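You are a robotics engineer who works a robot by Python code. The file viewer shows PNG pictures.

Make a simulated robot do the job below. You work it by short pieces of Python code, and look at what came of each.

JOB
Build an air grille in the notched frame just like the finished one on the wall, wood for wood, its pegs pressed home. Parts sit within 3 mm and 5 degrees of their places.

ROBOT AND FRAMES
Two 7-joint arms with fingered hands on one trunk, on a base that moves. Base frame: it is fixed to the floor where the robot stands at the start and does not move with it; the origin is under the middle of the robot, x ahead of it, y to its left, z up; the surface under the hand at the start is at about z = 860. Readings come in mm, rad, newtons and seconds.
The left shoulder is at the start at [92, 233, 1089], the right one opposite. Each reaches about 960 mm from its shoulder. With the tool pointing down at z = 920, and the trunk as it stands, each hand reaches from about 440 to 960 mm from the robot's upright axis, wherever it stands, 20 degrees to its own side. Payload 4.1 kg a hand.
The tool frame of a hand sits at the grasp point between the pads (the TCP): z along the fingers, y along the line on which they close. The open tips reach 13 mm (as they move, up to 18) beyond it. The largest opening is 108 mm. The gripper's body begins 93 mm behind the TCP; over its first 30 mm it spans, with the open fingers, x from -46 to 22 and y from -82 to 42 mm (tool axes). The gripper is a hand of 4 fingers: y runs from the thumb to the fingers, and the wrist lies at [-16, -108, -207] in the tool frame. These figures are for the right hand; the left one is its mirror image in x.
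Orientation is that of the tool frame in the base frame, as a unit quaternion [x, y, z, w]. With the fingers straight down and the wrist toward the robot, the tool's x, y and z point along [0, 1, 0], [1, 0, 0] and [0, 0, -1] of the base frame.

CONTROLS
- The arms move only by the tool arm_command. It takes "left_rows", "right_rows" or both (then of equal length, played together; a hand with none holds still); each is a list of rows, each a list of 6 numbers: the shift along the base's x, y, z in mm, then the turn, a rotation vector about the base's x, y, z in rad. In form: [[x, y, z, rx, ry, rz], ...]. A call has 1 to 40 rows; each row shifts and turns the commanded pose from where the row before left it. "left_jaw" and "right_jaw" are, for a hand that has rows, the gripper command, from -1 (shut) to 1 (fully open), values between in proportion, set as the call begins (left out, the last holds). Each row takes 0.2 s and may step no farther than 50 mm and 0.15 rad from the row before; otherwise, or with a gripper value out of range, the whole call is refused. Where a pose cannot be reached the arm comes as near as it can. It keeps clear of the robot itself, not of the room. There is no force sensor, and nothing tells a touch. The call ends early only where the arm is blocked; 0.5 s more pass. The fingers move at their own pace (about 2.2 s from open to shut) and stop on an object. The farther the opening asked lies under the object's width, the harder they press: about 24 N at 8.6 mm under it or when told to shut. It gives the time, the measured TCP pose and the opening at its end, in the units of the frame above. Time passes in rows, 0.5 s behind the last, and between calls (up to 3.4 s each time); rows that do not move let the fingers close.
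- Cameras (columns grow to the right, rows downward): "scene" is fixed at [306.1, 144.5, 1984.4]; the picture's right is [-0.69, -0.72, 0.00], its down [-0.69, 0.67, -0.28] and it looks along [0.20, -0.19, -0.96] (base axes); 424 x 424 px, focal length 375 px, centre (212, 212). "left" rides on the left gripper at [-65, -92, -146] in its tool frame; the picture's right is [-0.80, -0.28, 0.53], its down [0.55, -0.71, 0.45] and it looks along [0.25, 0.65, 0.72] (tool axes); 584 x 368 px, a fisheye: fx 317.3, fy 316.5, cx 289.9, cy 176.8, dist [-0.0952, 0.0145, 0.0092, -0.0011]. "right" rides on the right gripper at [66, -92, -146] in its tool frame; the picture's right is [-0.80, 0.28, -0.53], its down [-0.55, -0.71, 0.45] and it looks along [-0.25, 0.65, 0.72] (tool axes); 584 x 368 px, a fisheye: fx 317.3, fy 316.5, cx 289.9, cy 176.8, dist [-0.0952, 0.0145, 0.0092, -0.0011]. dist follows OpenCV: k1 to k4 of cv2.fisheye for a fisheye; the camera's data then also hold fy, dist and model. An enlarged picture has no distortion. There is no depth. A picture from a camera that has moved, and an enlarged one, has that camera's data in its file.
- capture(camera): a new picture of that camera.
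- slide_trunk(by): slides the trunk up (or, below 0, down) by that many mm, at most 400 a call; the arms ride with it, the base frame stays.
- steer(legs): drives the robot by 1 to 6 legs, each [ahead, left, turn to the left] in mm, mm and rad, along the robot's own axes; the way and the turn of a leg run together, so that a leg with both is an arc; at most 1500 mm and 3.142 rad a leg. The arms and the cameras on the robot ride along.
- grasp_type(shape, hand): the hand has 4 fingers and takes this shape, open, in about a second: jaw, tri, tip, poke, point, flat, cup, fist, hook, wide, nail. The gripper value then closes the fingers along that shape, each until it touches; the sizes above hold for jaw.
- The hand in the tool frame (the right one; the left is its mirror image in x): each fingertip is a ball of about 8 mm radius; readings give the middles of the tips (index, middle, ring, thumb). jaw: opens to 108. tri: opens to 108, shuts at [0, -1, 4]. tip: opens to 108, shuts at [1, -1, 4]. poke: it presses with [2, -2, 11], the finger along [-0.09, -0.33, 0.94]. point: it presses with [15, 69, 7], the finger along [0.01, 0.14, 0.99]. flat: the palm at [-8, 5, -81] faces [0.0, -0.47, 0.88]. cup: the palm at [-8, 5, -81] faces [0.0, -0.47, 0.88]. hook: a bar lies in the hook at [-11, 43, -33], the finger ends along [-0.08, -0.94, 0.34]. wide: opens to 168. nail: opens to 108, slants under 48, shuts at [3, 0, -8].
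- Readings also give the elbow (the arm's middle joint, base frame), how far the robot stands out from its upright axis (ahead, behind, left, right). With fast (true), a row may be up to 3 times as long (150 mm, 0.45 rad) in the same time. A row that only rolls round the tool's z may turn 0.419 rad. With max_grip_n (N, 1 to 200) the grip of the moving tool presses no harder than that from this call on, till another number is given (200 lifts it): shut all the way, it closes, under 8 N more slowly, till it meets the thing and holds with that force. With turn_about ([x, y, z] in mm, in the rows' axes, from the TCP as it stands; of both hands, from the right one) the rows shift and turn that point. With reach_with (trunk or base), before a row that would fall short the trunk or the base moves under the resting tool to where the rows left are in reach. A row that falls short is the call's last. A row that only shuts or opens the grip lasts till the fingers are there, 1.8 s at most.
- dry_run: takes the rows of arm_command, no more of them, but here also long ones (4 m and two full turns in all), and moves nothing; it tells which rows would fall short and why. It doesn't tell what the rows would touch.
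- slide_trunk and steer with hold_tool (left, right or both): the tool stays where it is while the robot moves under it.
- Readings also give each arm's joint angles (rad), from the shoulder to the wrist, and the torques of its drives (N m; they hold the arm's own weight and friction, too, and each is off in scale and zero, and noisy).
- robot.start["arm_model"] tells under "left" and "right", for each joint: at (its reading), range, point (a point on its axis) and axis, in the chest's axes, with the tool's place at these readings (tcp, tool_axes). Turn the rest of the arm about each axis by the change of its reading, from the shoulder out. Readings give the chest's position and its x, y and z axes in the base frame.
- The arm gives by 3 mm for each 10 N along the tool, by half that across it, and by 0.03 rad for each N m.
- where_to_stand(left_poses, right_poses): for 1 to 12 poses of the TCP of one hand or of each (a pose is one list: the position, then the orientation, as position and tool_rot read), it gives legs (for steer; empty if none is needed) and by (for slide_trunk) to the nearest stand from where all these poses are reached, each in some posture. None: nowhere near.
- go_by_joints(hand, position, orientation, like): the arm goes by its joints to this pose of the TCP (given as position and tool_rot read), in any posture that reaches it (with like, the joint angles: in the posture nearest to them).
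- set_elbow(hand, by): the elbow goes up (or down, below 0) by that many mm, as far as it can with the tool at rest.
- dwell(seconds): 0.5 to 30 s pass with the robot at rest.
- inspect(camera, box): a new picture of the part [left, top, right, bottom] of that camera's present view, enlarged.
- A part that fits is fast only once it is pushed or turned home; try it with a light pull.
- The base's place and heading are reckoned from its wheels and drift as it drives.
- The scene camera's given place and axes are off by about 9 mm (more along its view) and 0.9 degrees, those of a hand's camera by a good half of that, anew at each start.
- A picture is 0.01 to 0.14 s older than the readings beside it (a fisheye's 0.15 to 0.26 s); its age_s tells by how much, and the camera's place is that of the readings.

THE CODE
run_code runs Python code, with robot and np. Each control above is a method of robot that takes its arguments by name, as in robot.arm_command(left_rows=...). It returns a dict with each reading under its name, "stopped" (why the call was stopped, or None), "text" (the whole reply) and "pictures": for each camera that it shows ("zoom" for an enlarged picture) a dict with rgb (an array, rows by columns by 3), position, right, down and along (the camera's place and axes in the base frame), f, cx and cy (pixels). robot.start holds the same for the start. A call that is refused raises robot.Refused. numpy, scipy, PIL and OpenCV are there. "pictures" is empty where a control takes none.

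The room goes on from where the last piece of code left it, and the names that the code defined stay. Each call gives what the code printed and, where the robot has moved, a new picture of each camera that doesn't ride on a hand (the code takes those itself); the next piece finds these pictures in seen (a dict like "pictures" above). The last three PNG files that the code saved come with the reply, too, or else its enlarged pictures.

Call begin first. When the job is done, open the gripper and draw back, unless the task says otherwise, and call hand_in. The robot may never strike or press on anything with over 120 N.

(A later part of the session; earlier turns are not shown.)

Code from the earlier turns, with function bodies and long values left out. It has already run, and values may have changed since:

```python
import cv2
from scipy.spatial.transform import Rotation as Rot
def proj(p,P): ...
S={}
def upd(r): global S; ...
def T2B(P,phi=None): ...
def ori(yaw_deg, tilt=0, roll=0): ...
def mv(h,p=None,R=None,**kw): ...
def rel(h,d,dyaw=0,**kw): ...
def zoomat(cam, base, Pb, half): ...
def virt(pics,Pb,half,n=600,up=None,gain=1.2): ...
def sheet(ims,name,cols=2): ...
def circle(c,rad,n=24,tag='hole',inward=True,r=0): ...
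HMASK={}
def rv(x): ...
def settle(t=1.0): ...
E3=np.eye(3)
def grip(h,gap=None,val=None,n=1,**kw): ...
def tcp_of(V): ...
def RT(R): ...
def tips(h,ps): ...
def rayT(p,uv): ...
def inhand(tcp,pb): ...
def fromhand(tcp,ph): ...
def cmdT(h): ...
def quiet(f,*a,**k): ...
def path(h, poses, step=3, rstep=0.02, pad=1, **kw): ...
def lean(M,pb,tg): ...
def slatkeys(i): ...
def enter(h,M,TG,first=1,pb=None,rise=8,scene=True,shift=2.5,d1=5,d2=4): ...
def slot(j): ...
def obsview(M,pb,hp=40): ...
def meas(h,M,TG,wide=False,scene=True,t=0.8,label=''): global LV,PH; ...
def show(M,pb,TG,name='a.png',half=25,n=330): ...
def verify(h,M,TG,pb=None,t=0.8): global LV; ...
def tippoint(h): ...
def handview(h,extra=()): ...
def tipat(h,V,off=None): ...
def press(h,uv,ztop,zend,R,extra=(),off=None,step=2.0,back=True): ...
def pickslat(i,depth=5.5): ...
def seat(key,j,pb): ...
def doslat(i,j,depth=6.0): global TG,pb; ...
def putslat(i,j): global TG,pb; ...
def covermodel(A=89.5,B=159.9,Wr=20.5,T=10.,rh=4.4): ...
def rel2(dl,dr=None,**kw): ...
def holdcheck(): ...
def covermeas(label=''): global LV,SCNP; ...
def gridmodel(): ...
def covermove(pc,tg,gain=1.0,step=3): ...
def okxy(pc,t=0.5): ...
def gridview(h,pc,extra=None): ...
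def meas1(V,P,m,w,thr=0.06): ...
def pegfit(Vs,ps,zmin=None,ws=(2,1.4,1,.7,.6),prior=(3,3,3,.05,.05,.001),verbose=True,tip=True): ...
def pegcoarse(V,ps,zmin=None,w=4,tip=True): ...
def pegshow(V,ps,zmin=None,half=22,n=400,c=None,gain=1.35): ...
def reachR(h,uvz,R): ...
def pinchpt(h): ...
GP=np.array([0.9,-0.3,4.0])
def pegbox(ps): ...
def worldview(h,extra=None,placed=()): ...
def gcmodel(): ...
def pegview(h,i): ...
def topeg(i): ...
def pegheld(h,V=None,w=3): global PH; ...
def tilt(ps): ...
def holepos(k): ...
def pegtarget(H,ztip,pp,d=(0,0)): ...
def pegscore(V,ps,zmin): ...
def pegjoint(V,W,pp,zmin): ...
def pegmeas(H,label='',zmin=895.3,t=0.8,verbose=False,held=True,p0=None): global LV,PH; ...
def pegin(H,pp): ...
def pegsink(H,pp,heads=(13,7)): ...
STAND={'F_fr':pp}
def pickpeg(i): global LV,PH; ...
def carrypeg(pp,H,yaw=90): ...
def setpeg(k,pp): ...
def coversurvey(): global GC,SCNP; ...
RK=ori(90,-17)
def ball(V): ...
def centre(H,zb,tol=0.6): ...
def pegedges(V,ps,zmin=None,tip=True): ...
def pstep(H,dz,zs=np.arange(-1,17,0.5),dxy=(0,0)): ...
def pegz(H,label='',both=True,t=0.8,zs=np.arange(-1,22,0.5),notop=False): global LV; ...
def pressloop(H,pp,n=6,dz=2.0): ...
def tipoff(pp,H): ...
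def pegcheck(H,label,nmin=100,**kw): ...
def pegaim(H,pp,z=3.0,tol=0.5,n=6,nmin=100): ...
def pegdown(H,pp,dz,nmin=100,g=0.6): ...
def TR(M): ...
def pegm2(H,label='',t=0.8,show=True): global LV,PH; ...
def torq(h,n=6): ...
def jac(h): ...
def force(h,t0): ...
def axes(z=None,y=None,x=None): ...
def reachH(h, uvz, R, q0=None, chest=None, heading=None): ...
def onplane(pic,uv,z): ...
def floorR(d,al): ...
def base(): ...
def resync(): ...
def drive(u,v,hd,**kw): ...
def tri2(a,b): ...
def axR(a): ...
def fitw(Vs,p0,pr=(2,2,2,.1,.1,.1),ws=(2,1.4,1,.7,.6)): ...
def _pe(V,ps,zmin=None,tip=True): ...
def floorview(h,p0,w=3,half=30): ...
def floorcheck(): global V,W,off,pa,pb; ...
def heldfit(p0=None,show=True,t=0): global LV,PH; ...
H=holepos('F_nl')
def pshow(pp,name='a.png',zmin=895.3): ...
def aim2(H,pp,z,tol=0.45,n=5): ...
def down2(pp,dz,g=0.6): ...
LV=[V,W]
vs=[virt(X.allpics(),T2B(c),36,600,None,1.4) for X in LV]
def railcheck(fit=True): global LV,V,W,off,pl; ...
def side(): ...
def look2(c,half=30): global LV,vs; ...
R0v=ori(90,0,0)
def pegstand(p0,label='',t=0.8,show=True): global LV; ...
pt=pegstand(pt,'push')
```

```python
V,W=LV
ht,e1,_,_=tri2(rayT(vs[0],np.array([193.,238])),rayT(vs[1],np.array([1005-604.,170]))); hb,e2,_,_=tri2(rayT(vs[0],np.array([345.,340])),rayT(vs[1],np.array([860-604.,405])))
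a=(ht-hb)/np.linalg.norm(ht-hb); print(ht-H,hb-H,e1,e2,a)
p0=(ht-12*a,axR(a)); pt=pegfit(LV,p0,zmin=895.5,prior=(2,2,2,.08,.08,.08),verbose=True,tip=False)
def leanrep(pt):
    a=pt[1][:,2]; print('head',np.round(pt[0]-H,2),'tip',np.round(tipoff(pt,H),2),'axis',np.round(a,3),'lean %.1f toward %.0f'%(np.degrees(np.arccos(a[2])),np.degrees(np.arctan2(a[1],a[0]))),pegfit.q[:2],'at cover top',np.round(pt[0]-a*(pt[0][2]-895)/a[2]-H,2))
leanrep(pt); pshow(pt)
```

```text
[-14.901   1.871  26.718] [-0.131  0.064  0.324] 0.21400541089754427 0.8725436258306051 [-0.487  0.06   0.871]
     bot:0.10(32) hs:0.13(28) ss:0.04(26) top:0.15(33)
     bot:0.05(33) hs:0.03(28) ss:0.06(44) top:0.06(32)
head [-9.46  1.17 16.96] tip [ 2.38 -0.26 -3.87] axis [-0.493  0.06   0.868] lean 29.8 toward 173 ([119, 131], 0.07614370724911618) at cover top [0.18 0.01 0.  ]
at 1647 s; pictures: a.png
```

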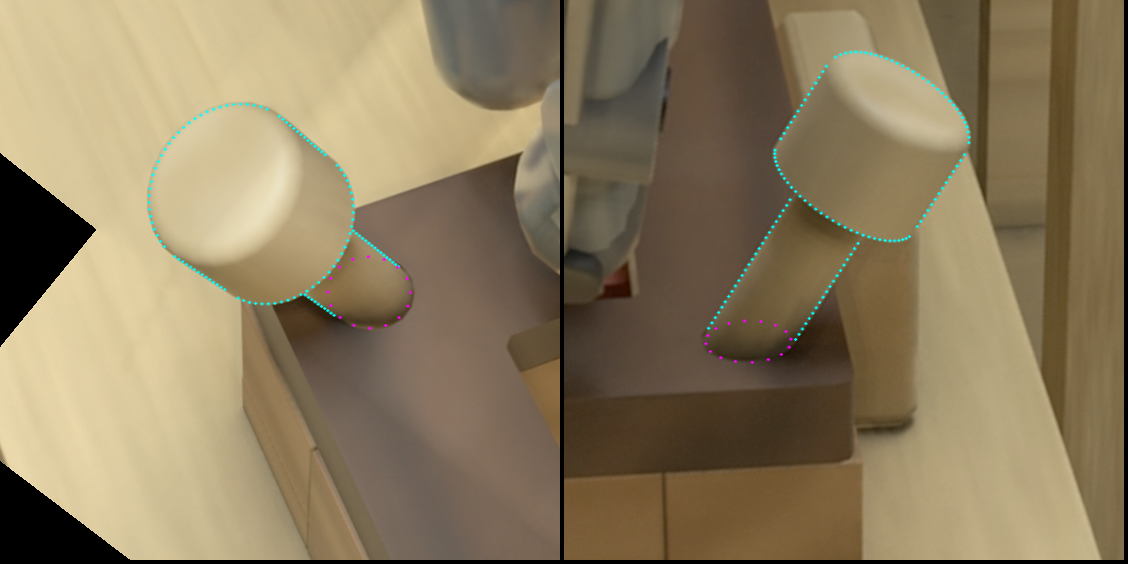

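```python
quiet(rel,'right',(6,0,4),step=2,pad=0); quiet(rel,'right',(0,0,50),step=8,pad=1)
upd(robot.grasp_type(shape='tri',hand='right'))
for g in (40,28,22,16,10):
    grip('right',g,n=3); settle(0.5); print('   ',S['right_finger_gap'],S['right_fingertips'])
grip('right',30,n=2)
pt=pegstand(pt,'check')
```

```text
right gap 40.9 [[8.8, 26.9, 3.8], [-9.1, 26.7, 4.5], [-26.7, -7.9, -59.5], [-2.1, -28.3, 3.2]]
    41.1 [[8.8, 26.9, 3.8], [-8.9, 27.7, 4.4], [-27.3, -7.8, -58.9], [-2.3, -29.7, 3.1]]
right gap 27.9 [[10.5, 22.9, 4.1], [-10.3, 22.2, 4.0], [-27.3, -7.8, -58.9], [-0.5, -22.1, 3.5]]
    27.9 [[10.5, 22.9, 4.1], [-10.3, 22.2, 4.0], [-27.3, -7.8, -58.9], [-0.5, -22.1, 3.5]]
right gap 21.9 [[10.8, 18.1, 3.9], [-9.8, 19.2, 4.5], [-27.3, -7.8, -58.9], [-0.4, -19.5, 2.9]]
    22.0 [[10.8, 18.1, 3.9], [-9.8, 19.2, 4.5], [-27.3, -7.8, -58.9], [-0.4, -19.5, 2.9]]
right gap 17.4 [[10.2, 15.2, 3.8], [-10.1, 15.7, 4.4], [-27.2, -7.6, -60.5], [-0.6, -15.3, 3.1]]
    17.5 [[10.2, 15.2, 3.8], [-10.1, 15.7, 4.4], [-27.5, -7.8, -59.2], [-0.2, -15.8, 2.5]]
right gap 8.5 [[9.1, 12.1, 5.1], [-8.8, 12.7, 3.9], [-27.0, -8.3, -60.4], [0.1, -13.2, 2.5]]
    7.9 [[9.1, 12.1, 5.1], [-9.8, 12.3, 4.9], [-27.0, -8.3, -60.4], [0.2, -13.9, 3.0]]
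right gap 25.7 [[8.7, 21.3, 5.0], [-9.9, 22.2, 5.1], [-27.0, -8.3, -60.4], [-0.9, -24.1, 2.7]]
check head [-9.25  1.22 16.93] tip [ 2.53  0.22 -3.95] tilt [-28.1   2.4] [106, 128] 0.12 pinch [23.6 -0.5 76.6] cams ['642/0.15', '2038/0.12']
at 1667 s; pictures: scene, a.png
```

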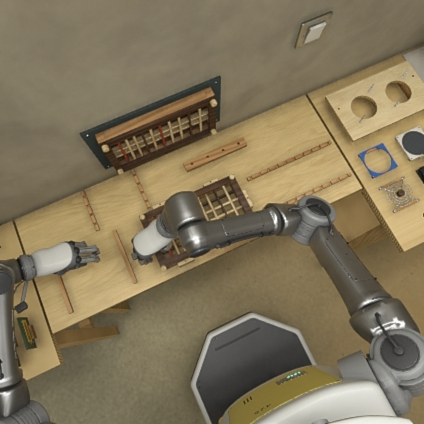

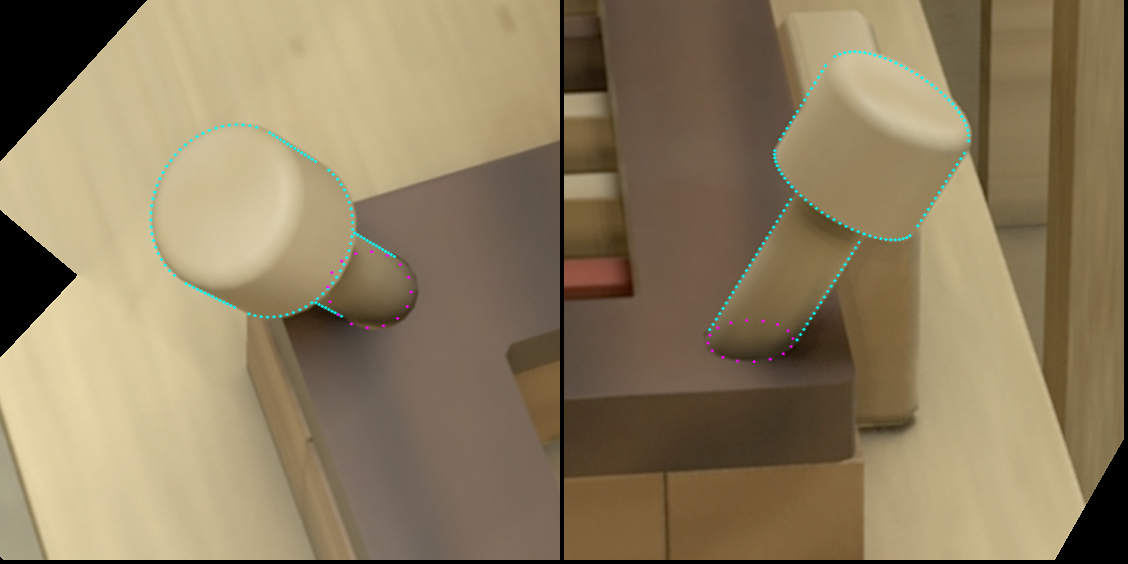

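```python
src='''
GT=np.array([0.0,1.5,3.8])
def tricheck(label='',fit=True,t=0.8,pr=(.6,.6,.6,.03,.03,.03)):
    global V,W,pt,off,LV,TCPV
    settle(t); bx=pt[0]+np.array([[a,b,z] for a in(-22,22) for b in(-22,22) for z in(-20,22)]); V=worldview('right',bx); W=worldview('left',bx); LV=[V,W]
    TCPV=t_,R=tcp_of(V); T_=tips('right',(t_,R))[[0,1,3]]
    if fit: pt=pegfit(LV,pt,zmin=895.5,prior=pr,ws=(1.4,1,.7,.6),verbose=False,tip=False)
    q=pegfit.q; off=t_+R@GT-pt[0]-6*pt[1][:,2]
    print(label,'head',np.round(pt[0]-H,2),'tip',np.round(tipoff(pt,H),2),'tilt',tilt(pt),q[0],'%.2f'%q[1],'| off',np.round(off,1),'in tool',np.round(R.T@off,1),'axis',np.round(R.T@pt[1][:,2],2),'cams',['%d/%.2f'%(x.n,x.med) for x in LV],'gap',S['right_finger_gap'])
    ims=[]
    for X in LV:
        v=virt(X.allpics(),T2B(pt[0]+[0,0,0]),36,620,None,1.4); im=v['rgb'].copy()
        for u in proj(v,T2B(pegedges(X,pt,895.3)[0])): cv2.circle(im,(int(u[0]*16),int(u[1]*16)),14,(0,255,255),-1,cv2.LINE_AA,4)
        for P_ in T_:
            u=proj(v,T2B(P_)); cv2.circle(im,(int(u[0]),int(u[1])),int(7.6*v['f']/np.linalg.norm(P_-X.o)),(255,0,255),1,cv2.LINE_AA)
        ims.append(im)
    sheet(ims,'a.png',2)
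'''
open('lib39.py','w').write(src); exec(src)
ax=np.array([-0.493,0.055,0.868]); ax/=np.linalg.norm(ax); pt=(H+[-9.4,1.2,16.95],axR(ax))
yv=np.array([0,1.,0])-ax*ax[1]; yv/=np.linalg.norm(yv); RG=np.c_[np.cross(yv,-ax),yv,-ax]
G=pt[0]+6*ax-RG@GT; r=reachH('right',G,RG,heading=0); print(G,np.round(r[0],2),r[1:])
quiet(mv,'right',G+ax*52,TR(RG),step=8,rstep=0.06); tricheck('52',fit=True)
quiet(rel,'right',ax*26-off,step=5,pad=1); tricheck('26')
```

```text
[431.761 312.55  920.53 ] [ 1.08  0.44 -1.39  2.16  0.46 -1.2   0.26] (0.0, 0.36, array([ 366., -121., 1070.]), array([ 341.,  216., 1113.]))
52 head [-9.32  1.15 16.92] tip [ 2.51 -0.35 -3.91] tilt [-28.2   3.6] [103, 128] 0.10 | off [-26.7   3.   44.8] in tool [  1.3   0.1 -52.2] axis [ 0.01  0.01 -1.  ] cams ['695/0.17', '2159/0.11'] gap 25.7
26 head [-9.43  1.08 16.83] tip [ 2.37 -0.35 -4.02] tilt [-28.2   3.4] [102, 126] 0.09 | off [-11.7   1.6  21.8] in tool [ -0.5   0.2 -24.8] axis [ 0.  0. -1.] cams ['659/0.17', '2163/0.12'] gap 25.7
at 1672 s; pictures: scene, a.png
```

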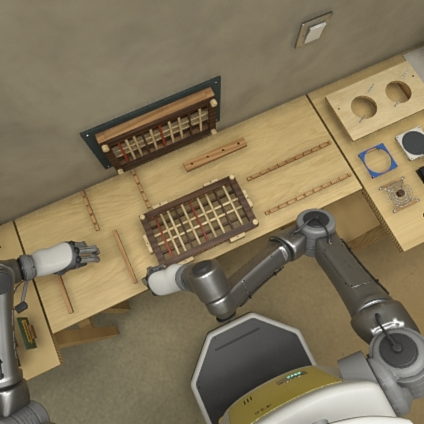

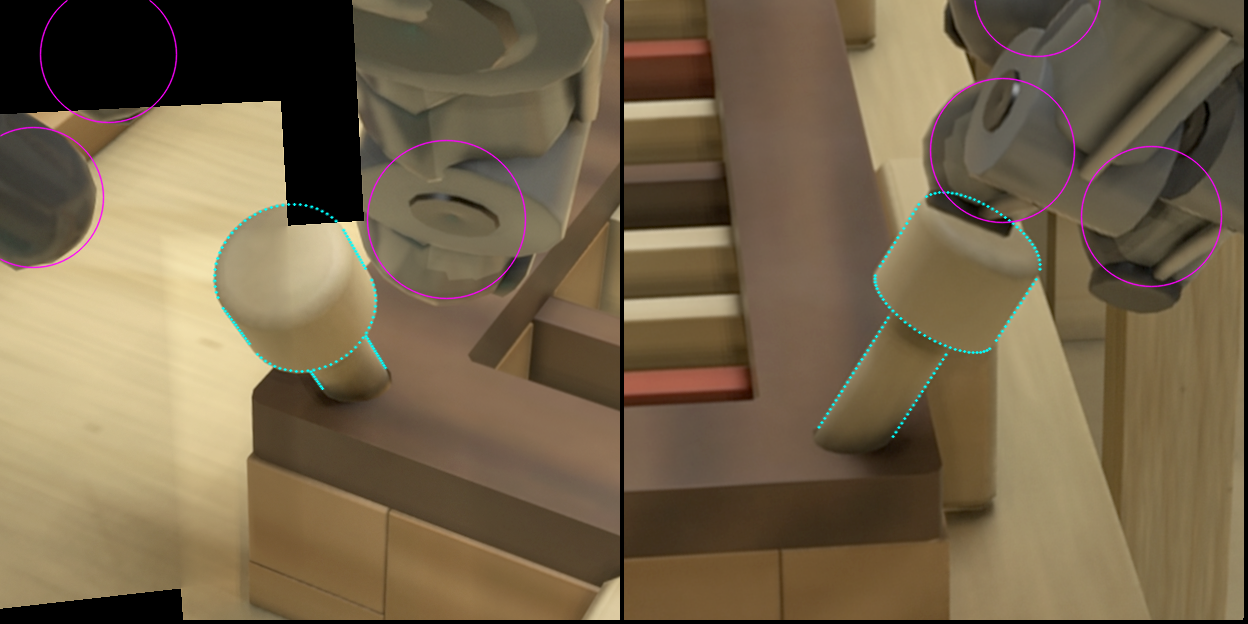

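```python
quiet(rel,'right',ax*9-off,step=3,pad=1); tricheck('9')
quiet(rel,'right',ax*0.3-off,step=2,pad=1); tricheck('0')
```

```text
9 head [-9.28  0.95 16.55] tip [ 2.59 -0.49 -4.26] tilt [-28.3   3.4] [96, 82] 0.08 | off [-3.9  1.   7.6] in tool [-0.3  0.5 -8.6] axis [ 0.  0. -1.] cams ['619/0.14', '2165/0.11'] gap 25.7
0 head [-9.57  0.96 16.96] tip [ 2.35 -0.22 -3.84] tilt [-28.4   2.8] [112, 72] 0.12 | off [-0.4  0.1 -0.6] in tool [0.6 0.1 0.4] axis [ 0.01 -0.01 -1.  ] cams ['593/0.15', '2159/0.12'] gap 25.7
at 1677 s; pictures: scene, a.png
```

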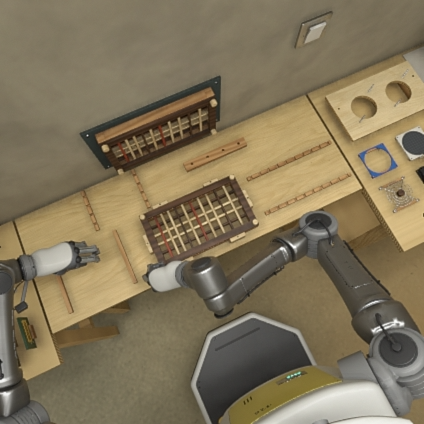

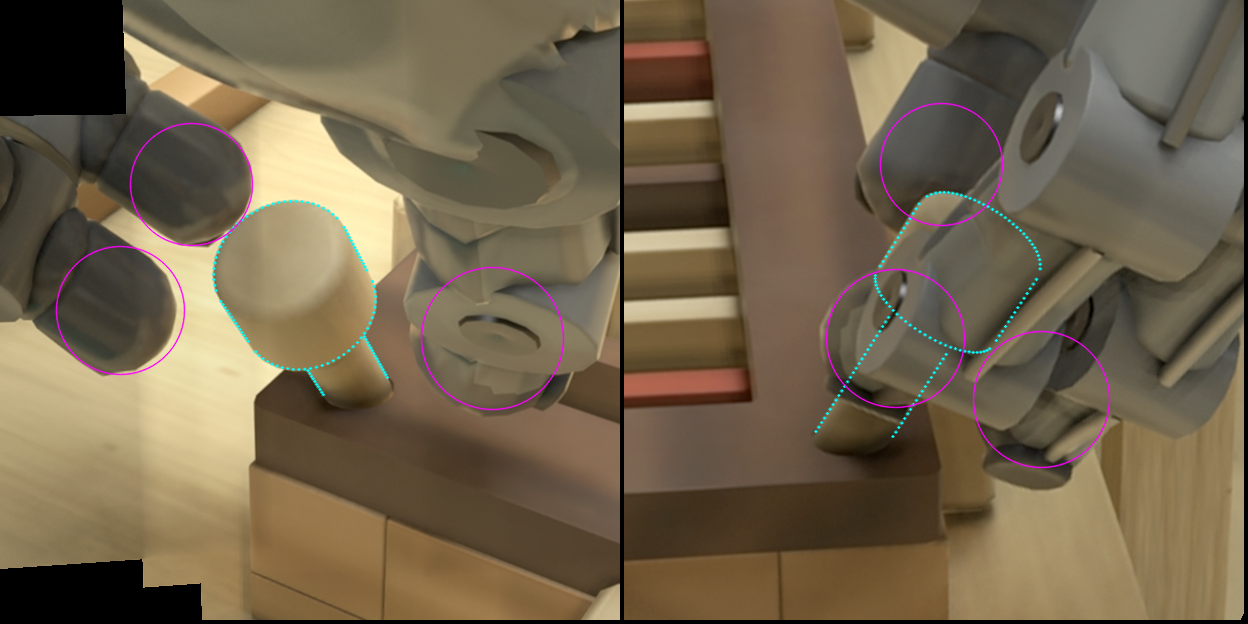

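```python
grip('right',18,n=2,max_grip_n=5); tricheck('18',pr=(.3,.3,.3,.01,.01,.01))
```

```text
right gap 19.2 [[10.2, 15.6, 4.0], [-10.4, 15.1, 3.6], [-27.0, -8.3, -60.4], [0.1, -16.2, 3.0]]
18 head [-10.27   1.82  18.  ] tip [ 2.02  0.49 -2.58] tilt [-29.3   3.2] [105, 68] 0.10 | off [ 0.2 -0.9 -1.4] in tool [ 0.5 -0.8  1.3] axis [ 0.03 -0.   -1.  ] cams ['609/0.14', '2166/0.11'] gap 20.5
at 1679 s; pictures: scene, a.png
```

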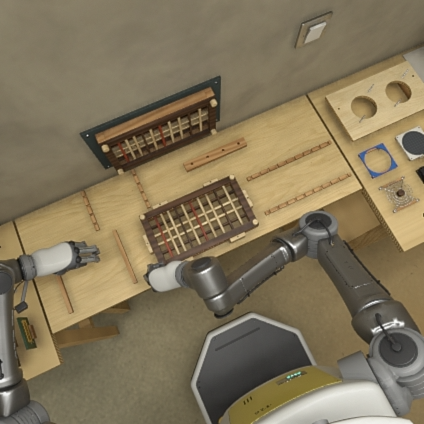

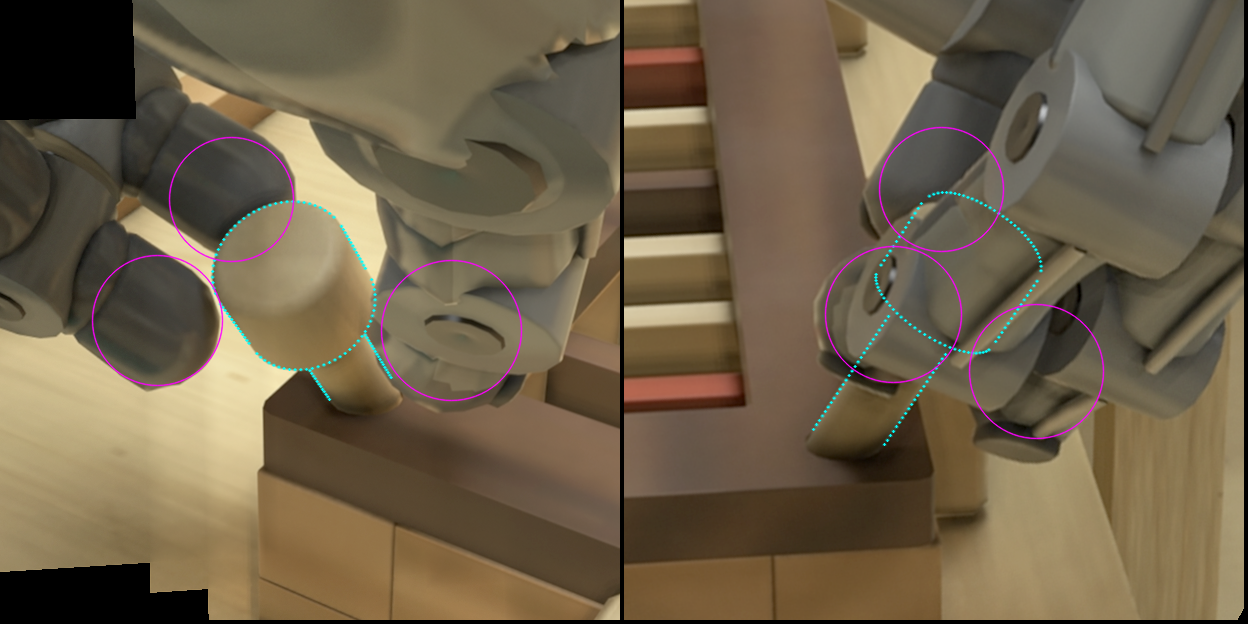

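```python
grip('right',9,n=3,max_grip_n=5); tricheck('9',pr=(1,1,1,.04,.04,.04)); print(S['right_fingertips'])
```

```text
right gap 10.2 [[9.3, 10.8, 4.1], [-9.4, 11.4, 4.2], [-26.8, -6.6, -67.5], [-0.8, -13.5, 2.5]]
9 head [-9.89  0.83 17.67] tip [ 2.78  1.02 -2.71] tilt [-30.2  -0.5] [50, 74] 0.23 | off [-1.1  0.3 -0.1] in tool [ 1.   0.3 -0.5] axis [ 0.05 -0.06 -1.  ] cams ['625/0.14', '2164/0.11'] gap 9.4
[[10.9, 10.7, 4.0], [-9.2, 11.0, 3.7], [-26.3, -5.9, -66.9], [-0.8, -13.5, 2.5]]
at 1681 s; pictures: scene, a.png
```

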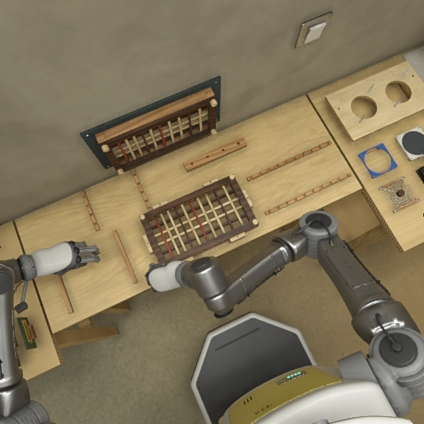

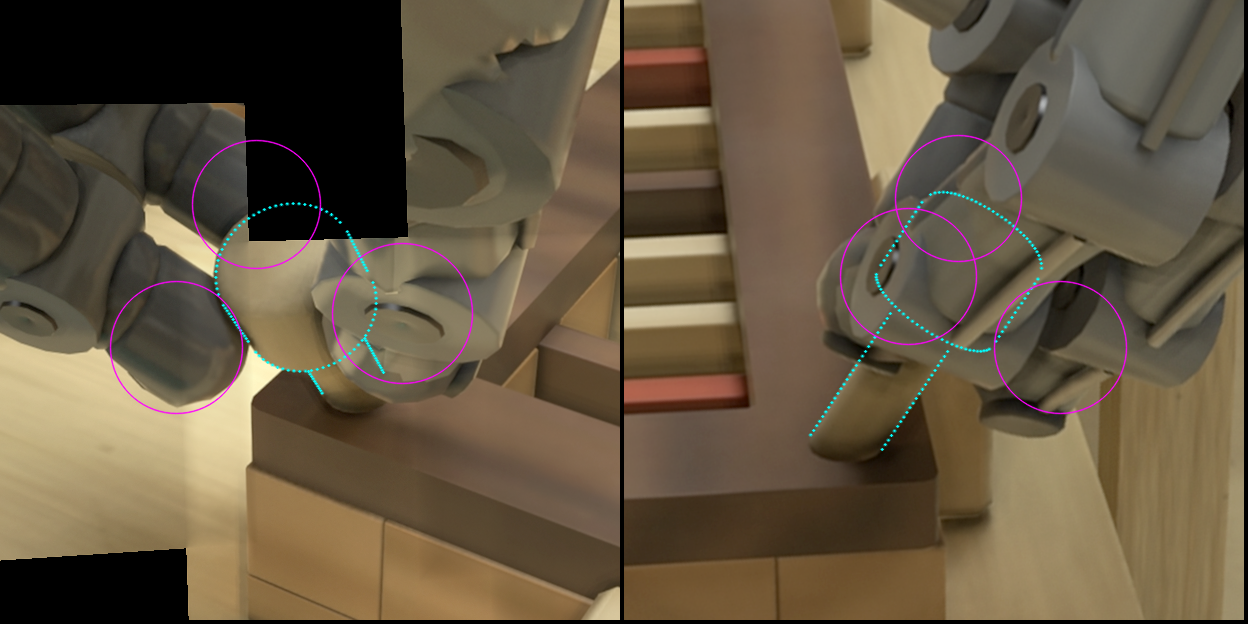

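```python
src='''
def swing(pt,dR,dz=0,dxy=(0,0),step=1.0):
    Q=H+[0.2,0.1,-0.5]; hc=pt[0]+6*pt[1][:,2]; p,R=cmdT('right'); tt=hc-R@GT
    n=max(1,int(np.ceil(np.linalg.norm(Rot.from_matrix(dR).as_rotvec())/0.04))); w=Rot.from_matrix(dR).as_rotvec(); ps=[]
    for i in range(1,n+1):
        D=rv(w*i/n); ps.append((p+(D-E3)@(tt-Q)+np.array([dxy[0],dxy[1],-dz])*i/n,D@R))
    path('right',ps,step=step*1.5,rstep=0.045,pad=1)
    return Q+dR@(pt[0]-Q)+[dxy[0],dxy[1],-dz],dR@pt[1]
def tripic(pt,label='',t=0.8):
    global LV,V,W,TCPV
    settle(t); Vs=[]
    for h in('right','left'):
        X=worldview(h); HMASK.pop(h,None); X.tiles0=list(X.pics); X.add(zoomat(h,X.pic(),T2B(pt[0]-[0,0,5]),34)); Vs.append(X)
    V,W=LV=Vs; TCPV=tcp_of(V); return Vs
def trishow(pt,half=30):
    ims=[]
    for X in LV:
        v=virt([X.pic(X.pics[-1])],T2B(pt[0]-[0,0,5]),half,620,None,1.4); im=v['rgb'].copy()
        for u in proj(v,T2B(pegedges(X,pt,895.3)[0])): cv2.circle(im,(int(u[0]*16),int(u[1]*16)),14,(0,255,255),-1,cv2.LINE_AA,4)
        for u in proj(v,T2B(circle(H+[0.13,0.2,0],4.3,16)['P'])): cv2.circle(im,(int(u[0]*16),int(u[1]*16)),14,(255,0,255),-1,cv2.LINE_AA,4)
        ims.append(im)
    sheet(ims,'a.png',2)
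def trifit(pt,label='',pr=(.8,.8,.8,.03,.03,.03)):
    V,W=LV; W.low=True
    p=pegfit(LV,pt,zmin=895.5,prior=pr,ws=(1.4,1,.7,.6),verbose=False,tip=False); q=pegfit.q; a=p[1][:,2]
    print(label,'head',np.round(p[0]-H,2),'tip',np.round(tipoff(p,H),2),'mouth',np.round((p[0]-a*(p[0][2]-895)/a[2]-H)[:2],2),'tilt',tilt(p),q[0],'%.2f'%q[1],'inhand',np.round(inhand(TCPV,p)[0],1),np.round(TCPV[1].T@a,2),'cams',['%d/%.2f'%(x.n,x.med) for x in LV],'camshift',np.round(V.o-V.o0,1),'gap',S['right_finger_gap'])
    return p
'''
open('lib40.py','w').write(src); exec(src)
pt=(H+[-10.0,1.3,17.7],axR(np.array([-0.5,0.04,0.865])))
tripic(pt,t=0.5); pt=trifit(pt,'now'); trishow(pt)
```

```text
now head [-9.05  0.66 17.09] tip [ 2.81  0.12 -3.77] mouth [0.67 0.22] tilt [-28.3   1.3] [60, 20] 0.15 inhand [-1.5  1.4 11.1] [ 0.01 -0.03 -1.  ] cams ['665/0.16', '2165/0.11'] camshift [-1.6 -1.3  0.8] gap 8.0
at 1682 s; pictures: scene, a.png
```

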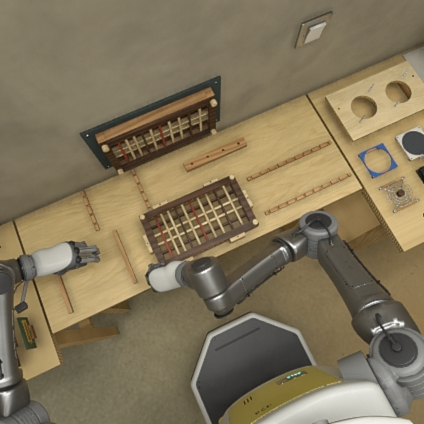

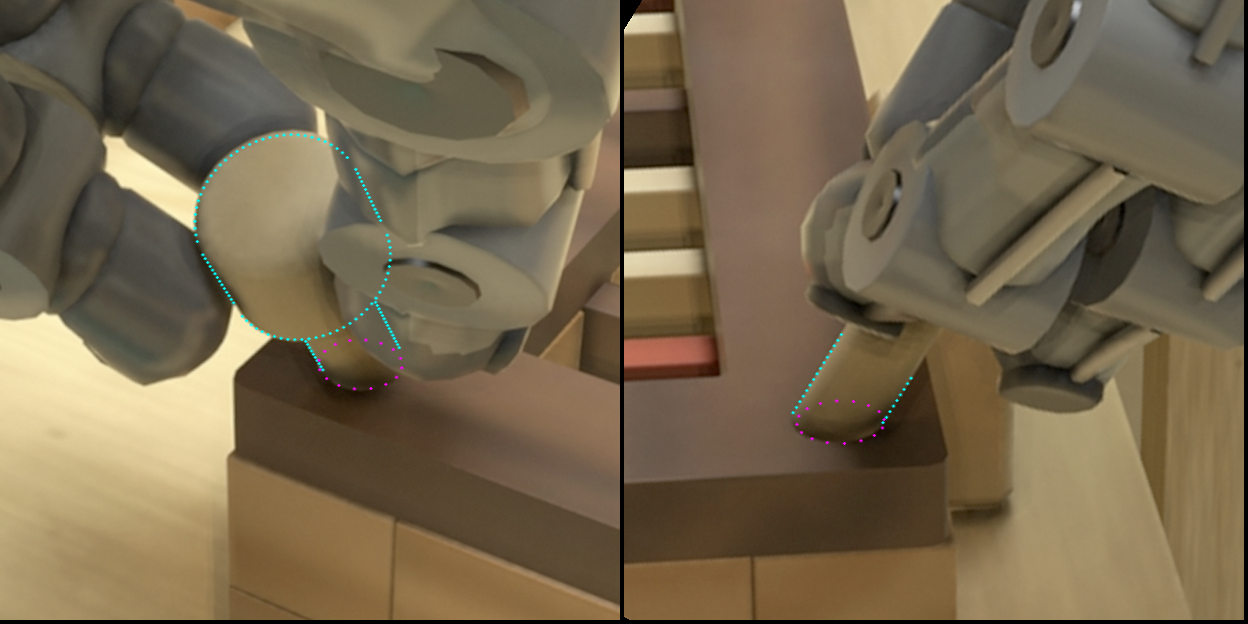

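```python
def upright(pt,deg):
    a=pt[1][:,2]; w=np.cross(a,[0,0,1.]); th=np.arcsin(np.linalg.norm(w)); return rv(w/np.linalg.norm(w)*min(th,np.radians(deg)))
PH=inhand(TCPV,pt)
p0=swing(pt,upright(pt,10),dxy=(-0.3,0)); tripic(p0); pt=trifit(fromhand(TCPV,PH),'10'); trishow(pt)
```

```text
10 head [-5.9   0.31 18.29] tip [ 2.07  0.54 -4.34] mouth [0.54 0.49] tilt [-19.   -0.5] [66, 22] 0.10 inhand [-1.8  1.4 11.8] [-0.   -0.05 -1.  ] cams ['618/0.17', '2137/0.12'] camshift [-1.4 -0.9  0.1] gap 7.4
at 1684 s; pictures: scene, a.png
```

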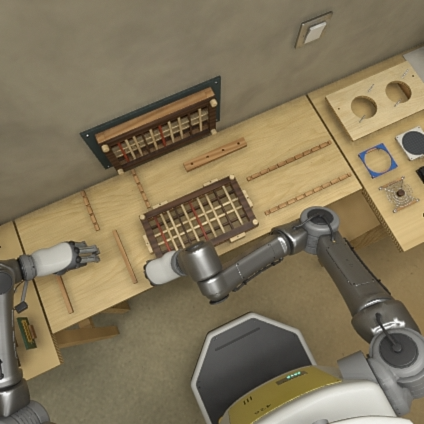

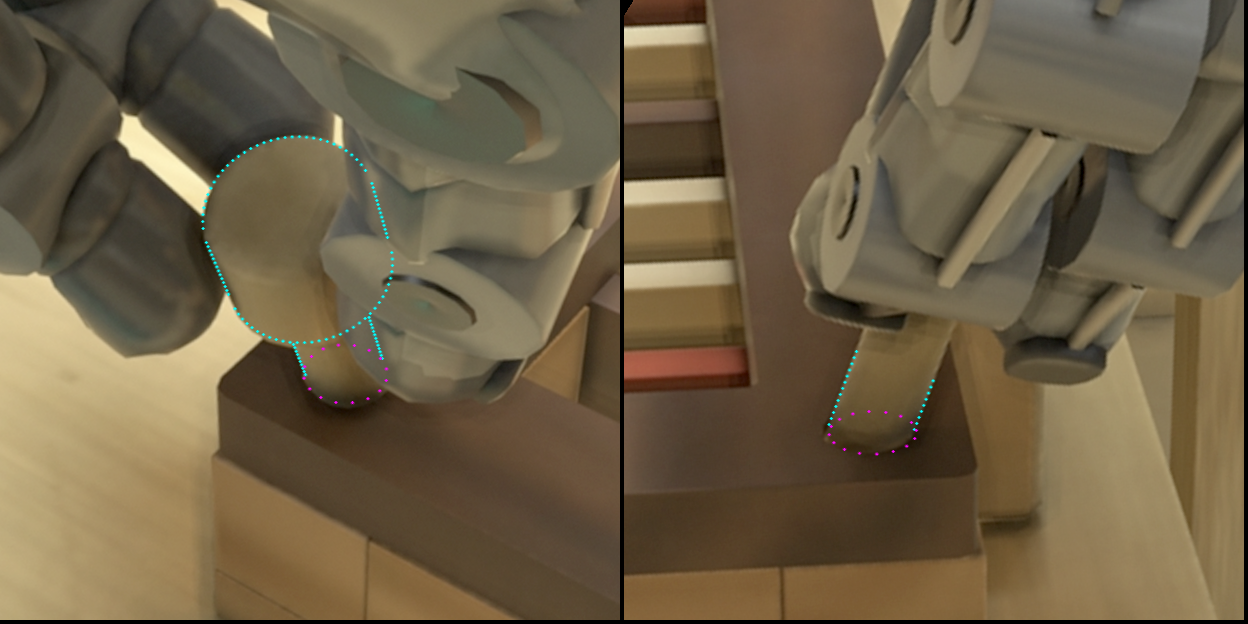

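```python
PH=inhand(TCPV,pt)
p0=swing(pt,upright(pt,10),dxy=(-0.2,0)); tripic(p0); pt=trifit(fromhand(TCPV,PH),'20'); PH=inhand(TCPV,pt); print(S['right_fingertips'])
if min(pegfit.q[0])>12 and pegfit.q[0][0]>45 and -6.5<tipoff(pt,H)[2]<-2.5:
    p0=swing(pt,upright(pt,10)); tripic(p0); pt=trifit(fromhand(TCPV,PH),'30'); PH=inhand(TCPV,pt); print(S['right_fingertips'])
trishow(pt)
```

```text
20 head [-2.21  0.21 17.89] tip [ 1.48  0.03 -5.82] mouth [0.58 0.07] tilt [-8.8  0.4] [65, 18] 0.08 inhand [-1.6  1.1 12.1] [-0.01 -0.04 -1.  ] cams ['617/0.15', '2037/0.11'] camshift [-0.7 -1.4  0.6] gap 7.3
[[8.5, 10.7, 4.8], [-8.6, 10.7, 4.0], [-27.5, -8.0, -60.7], [0.1, -14.8, 3.9]]
30 head [ 0.48 -0.88 17.99] tip [ 0.05 -0.44 -6.  ] mouth [ 0.16 -0.55] tilt [ 1.  -1.1] [68, 18] 0.08 inhand [-1.5  1.  12.4] [-0.02 -0.06 -1.  ] cams ['585/0.14', '1923/0.11'] camshift [-1.8 -2.1  0.8] gap 7.2
[[8.5, 10.7, 4.8], [-8.6, 10.7, 4.0], [-27.5, -8.0, -60.7], [0.1, -14.8, 3.9]]
at 1688 s; pictures: scene, a.png
```

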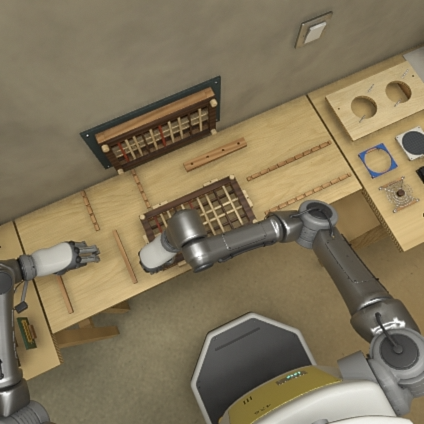

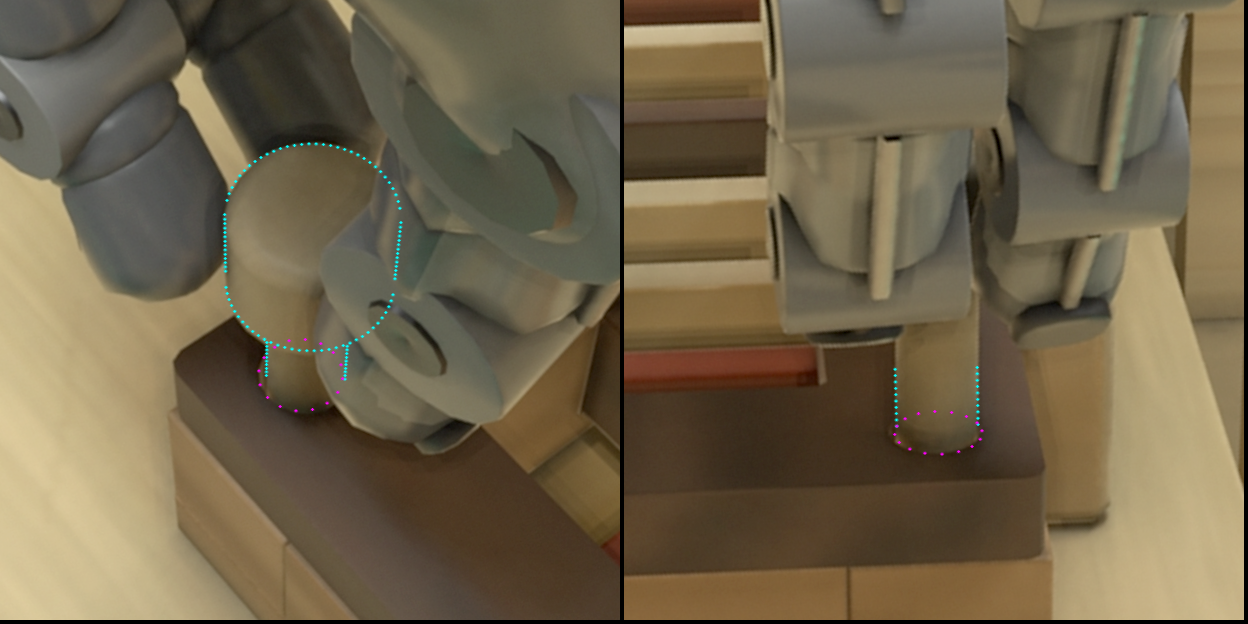

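```python
for dz in (2.0,2.0,2.0):
    e=(pt[0]-H)[:2]-[0.1,0.1]; z0=pt[0][2]; ph=PH[0].copy()
    quiet(rel,'right',(*np.clip(-e*0.6,-.6,.6),-dz),step=0.8,pad=1); tripic((pt[0]-[0,0,dz],pt[1])); pt=trifit(fromhand(TCPV,PH),'feed'); PH=inhand(TCPV,pt)
    if pegfit.q[0][0]<45 or np.linalg.norm(PH[0]-ph)>1.2 or np.abs(tilt(pt)).max()>4: print('hold'); break
trishow(pt)
```

```text
feed head [-0.31  0.55 16.75] tip [-0.56 -0.14 -7.24] mouth [-0.49  0.07] tilt [0.6 1.6] [59, 16] 0.06 inhand [-1.7  1.9 11.1] [-0.01 -0.01 -1.  ] cams ['590/0.14', '1904/0.11'] camshift [-1.4 -2.1  0.8] gap 6.6
hold
at 1690 s; pictures: scene, a.png
```

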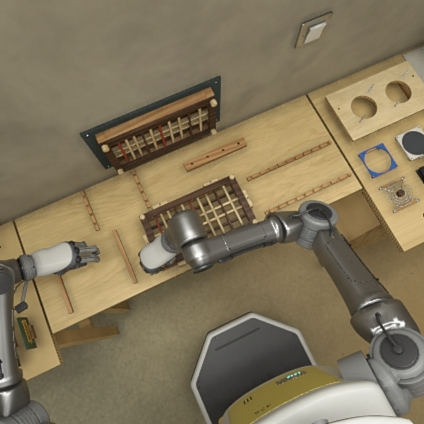

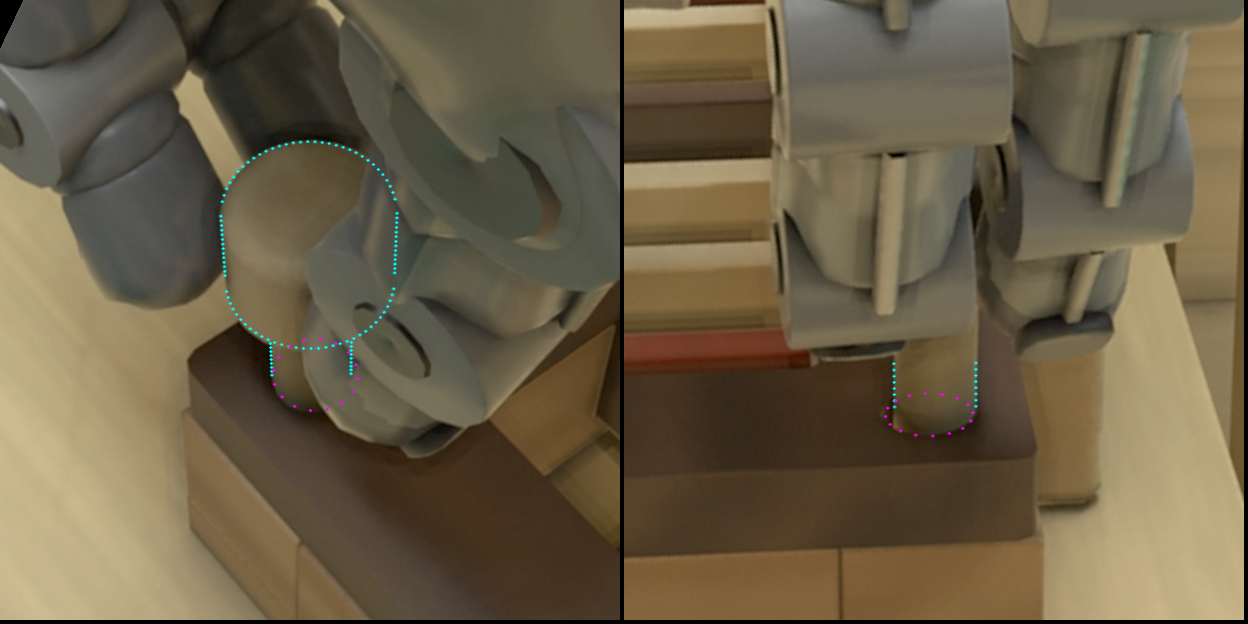

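```python
for dz in (1.5,1.5,1.5):
    e=(pt[0]-H)[:2]-[0.1,0.1]; z0=pt[0][2]; ph=PH[0].copy()
    quiet(rel,'right',(*np.clip(-e*0.6,-.6,.6),-dz),step=0.8,pad=1); tripic((pt[0]-[0,0,dz],pt[1])); pt=trifit(fromhand(TCPV,PH),'feed'); PH=inhand(TCPV,pt); print(S['right_fingertips'])
    if pegfit.q[0][0]<45 or PH[0][2]<8.8 or abs(PH[0][1]-1.5)>2 or np.abs(tilt(pt)).max()>4: print('hold'); break
trishow(pt)
```

```text
feed head [ 0.66 -0.01 15.89] tip [-0.95 -0.38 -8.05] mouth [-0.41 -0.26] tilt [3.8 0.9] [52, 11] 0.11 inhand [-2.   1.4 10.3] [-0.07 -0.03 -1.  ] cams ['588/0.14', '1900/0.11'] camshift [-1.6 -1.2  0.9] gap 4.3
[[8.9, 10.0, 5.6], [-9.3, 9.7, 4.9], [-27.5, -8.0, -60.7], [0.3, -13.7, 4.0]]
feed head [ 0.62  0.5  15.1 ] tip [-0.98 -0.51 -8.83] mouth [-0.39 -0.14] tilt [3.8 2.4] [49, 11] 0.11 inhand [-2.3  1.3  9.3] [-0.07 -0.   -1.  ] cams ['587/0.13', '1884/0.11'] camshift [-0.  -1.9  0.6] gap 4.4
[[8.9, 10.0, 5.6], [-9.3, 9.7, 4.9], [-27.5, -8.0, -60.7], [0.3, -13.7, 4.0]]
feed head [-0.04  1.24 15.07] tip [-1.1  -1.1  -8.79] mouth [-0.71 -0.24] tilt [2.5 5.6] [55, 6] 0.14 inhand [-2.6  2.   7.5] [-0.05  0.06 -1.  ] cams ['581/0.12', '1877/0.11'] camshift [-1.2 -1.3 -0.7] gap 6.5
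[[9.5, 12.2, 5.0], [-9.1, 11.7, 4.8], [-27.5, -8.0, -60.7], [0.0, -13.6, 4.8]]
hold
at 1695 s; pictures: scene, a.png
```

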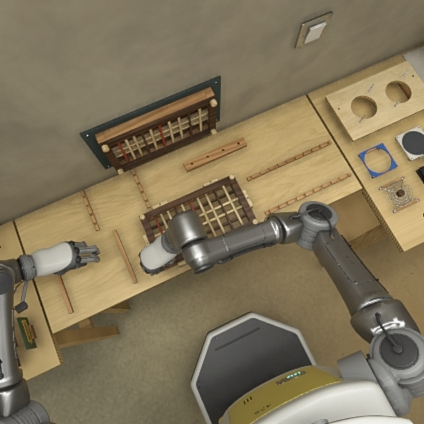

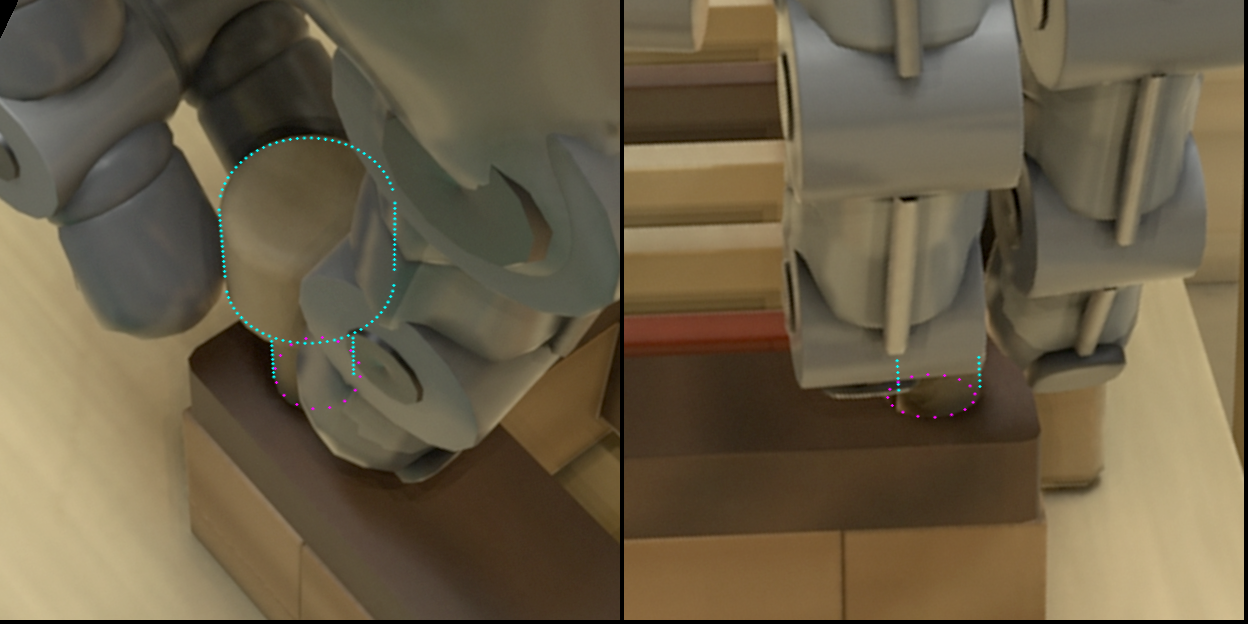

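```python
grip('right',30,n=3); settle(0.5); quiet(rel,'right',(0,0,32),step=5,pad=1)
pp=pegz(H,'released',zs=np.arange(10,20,0.5)); STAND['F_nl']=pp
print(np.round(tipoff(pp,H),2)); sheet([pegshow(X,pp,894.9,26,500) for X in LV],'a.png',2)
```

```text
right gap 25.6 [[9.7, 22.0, 4.2], [-8.4, 22.5, 4.3], [-26.4, -7.7, -61.0], [-0.6, -23.3, 4.1]]
released head [-0.55  0.05 17.03] tilt [-1.4 -0.2] fit [102, 124] 0.06 cams ['570/0.11', '2050/0.12']
[ 0.06  0.15 -6.96]
at 1703 s; pictures: scene, a.png
```

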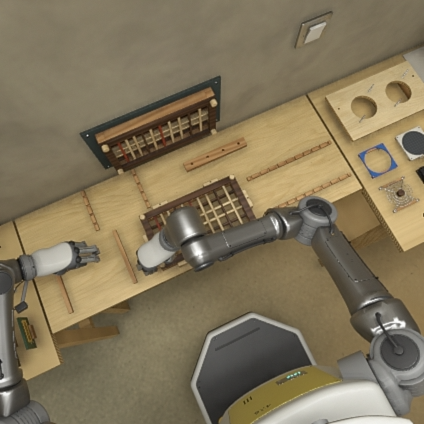

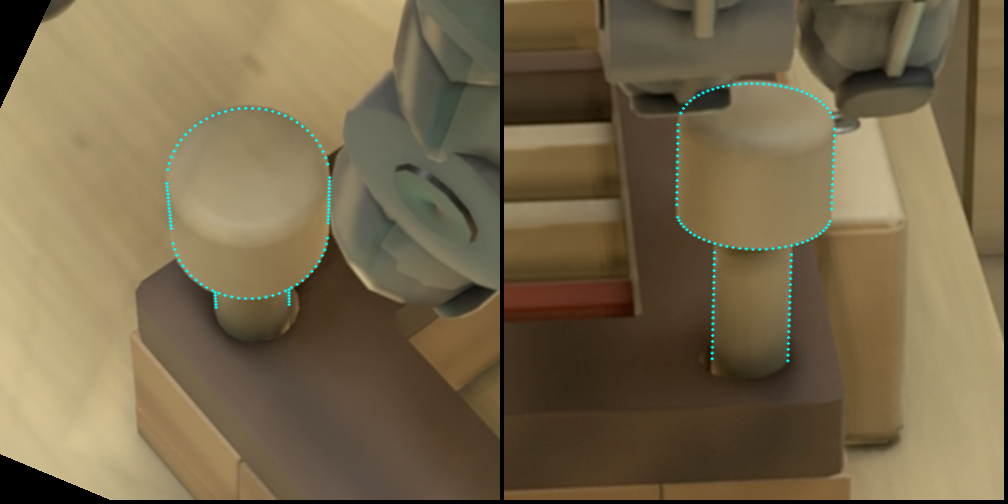

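```python
quiet(rel,'right',(0,0,25),step=8); mv('right',H+[2,2,80],RK,step=10,rstep=0.07); print(np.round(S['right_joint angles'],2))
upd(robot.grasp_type(shape='poke',hand='right')); grip('right',val=-1,n=3,max_grip_n=200); settle(0.8)
quiet(mv,'right',H+[2,0,54],RK,step=8)
pp=pegz(H,'before',zs=np.arange(10,20,0.5))
d=centre(H+[-0.3,-2.3,0],pp[0][2]+12+10,tol=0.7); t0,_=torq('right',2)
pp=pstep(H,3.0,zs=np.arange(10,19,0.5)); print('F',force('right',t0))
pp=pressloop(H,pp,1,dz=1.3); print('F',force('right',t0))
```

```text
right cmd [448.  314.3 975. ] meas [449.9 315.4 972. ] rot [ 13.29 -13.44  89.23] dRot [ 0.03 -0.09 -0.06] gap 25.7
[ 0.84  0.39 -0.79  2.02  1.18 -1.15 -0.16]
right gap 0.0 [[2.2, 1.3, 3.9], [-8.8, -3.6, -50.4], [-26.7, -6.7, -60.1], [5.9, -3.0, -44.3]]
before head [-0.6   0.46 17.22] tilt [-1.5 -0.4] fit [119, 129] 0.07 cams ['481/0.17', '2075/0.12']
  ball off [0.  5.  9.6]
  ball off [ 0.2 -0.3 -0.4]
press head [-0.74  0.1  17.1 ] tilt [-1.1  0.5] fit [91, 97] 0.05 cams ['541/0.15', '2016/0.12']
     ball-top [ 0.7 -3.3  8.2] ball-hole [-0.1 -3.2] true-cmd [ 0.2 -0.6 -0.8] [2.2, 1.3, 3.9]
F 0.7136969206231942
press head [ 0.14  1.67 16.48] tilt [0.5 3.2] fit [88, 96] 0.04 cams ['563/0.14', '2013/0.11']
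     ball-top [-0.4 -4.8  8. ] ball-hole [-0.3 -3.1] true-cmd [ 0.2 -0.6 -0.7] [3.0, 1.6, 3.6]
F 0.9618277609945665
at 1718 s; pictures: scene, a.png
```

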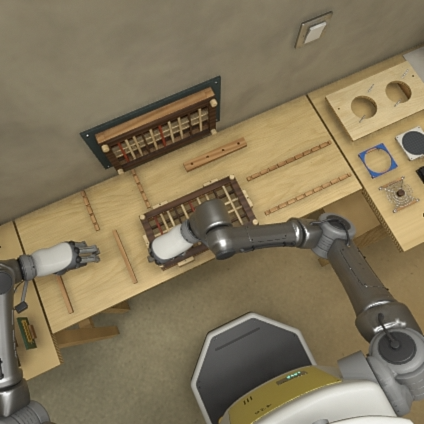

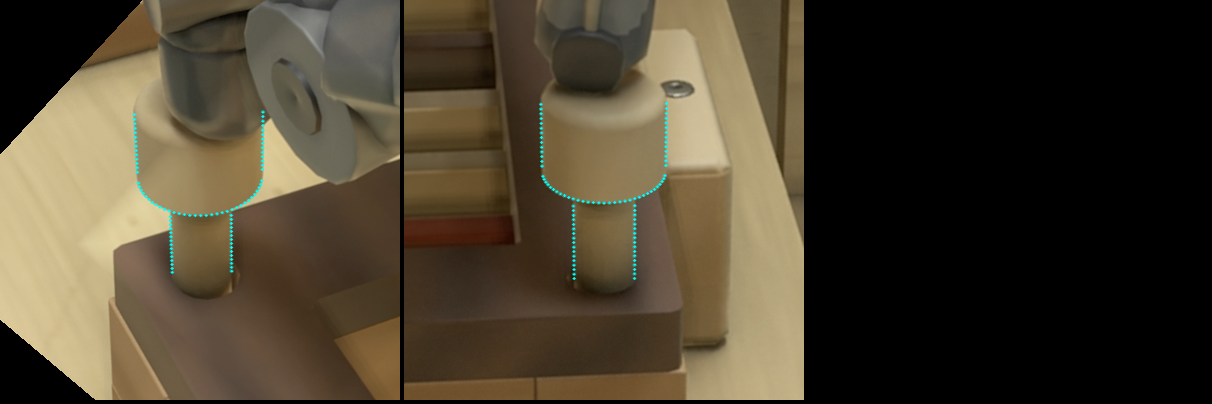

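```python
def press2(pp,n,dz):
    for i in range(n):
        top=(pp[0]-H)[:2]+pp[1][:2,2]*12; b=(ball(LV[0])-H)[:2]
        dxy=np.clip(-0.35*top-0.35*(b-[0,-2.5]),-1.5,1.5)
        pp=pstep(H,dz,zs=np.arange(max(-1.5,pp[0][2]-H[2]-6),pp[0][2]-H[2]+2.1,0.5),dxy=dxy); F=force('right',t0); print('     F %.1f'%F)
        if min(pegz.q[0])<35: print('poor fit'); break
        if pp[0][2]-H[2]<0.4 or F>40 or np.abs(tilt(pp)).max()>11 or (ball(LV[0])-pp[0])[2]-12<1.5: break
    sheet([pegshow(X,pp,894.9,26,450) for X in LV],'a.png',2); return pp
pp=press2(pp,3,1.4)
```

```text
press head [ 0.09  0.76 16.23] tilt [0.8 2.3] fit [88, 95] 0.04 cams ['561/0.15', '1997/0.12']
     ball-top [-0.4 -6.8  7.9] ball-hole [-0.3 -6. ] true-cmd [ 0.2 -1.1  0.6] [3.1, -0.2, 3.4]
     F 1.7
press head [-0.62  0.86 15.04] tilt [-1.   2.1] fit [81, 93] 0.04 cams ['544/0.15', '1998/0.12']
     ball-top [ 0.6 -5.5  7.9] ball-hole [-0.  -4.6] true-cmd [-0.6 -0.5  0.1] [2.0, 0.1, 2.7]
     F 3.1
press head [-1.03  0.31 12.47] tilt [-2.2  1.4] fit [76, 85] 0.04 cams ['533/0.13', '1957/0.13']
     ball-top [ 0.6 -2.6  6.9] ball-hole [-0.4 -2.2] true-cmd [-0.2  0.3 -2. ] [3.1, 1.3, 3.1]
     F 2.9
at 1722 s; pictures: scene, a.png
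```

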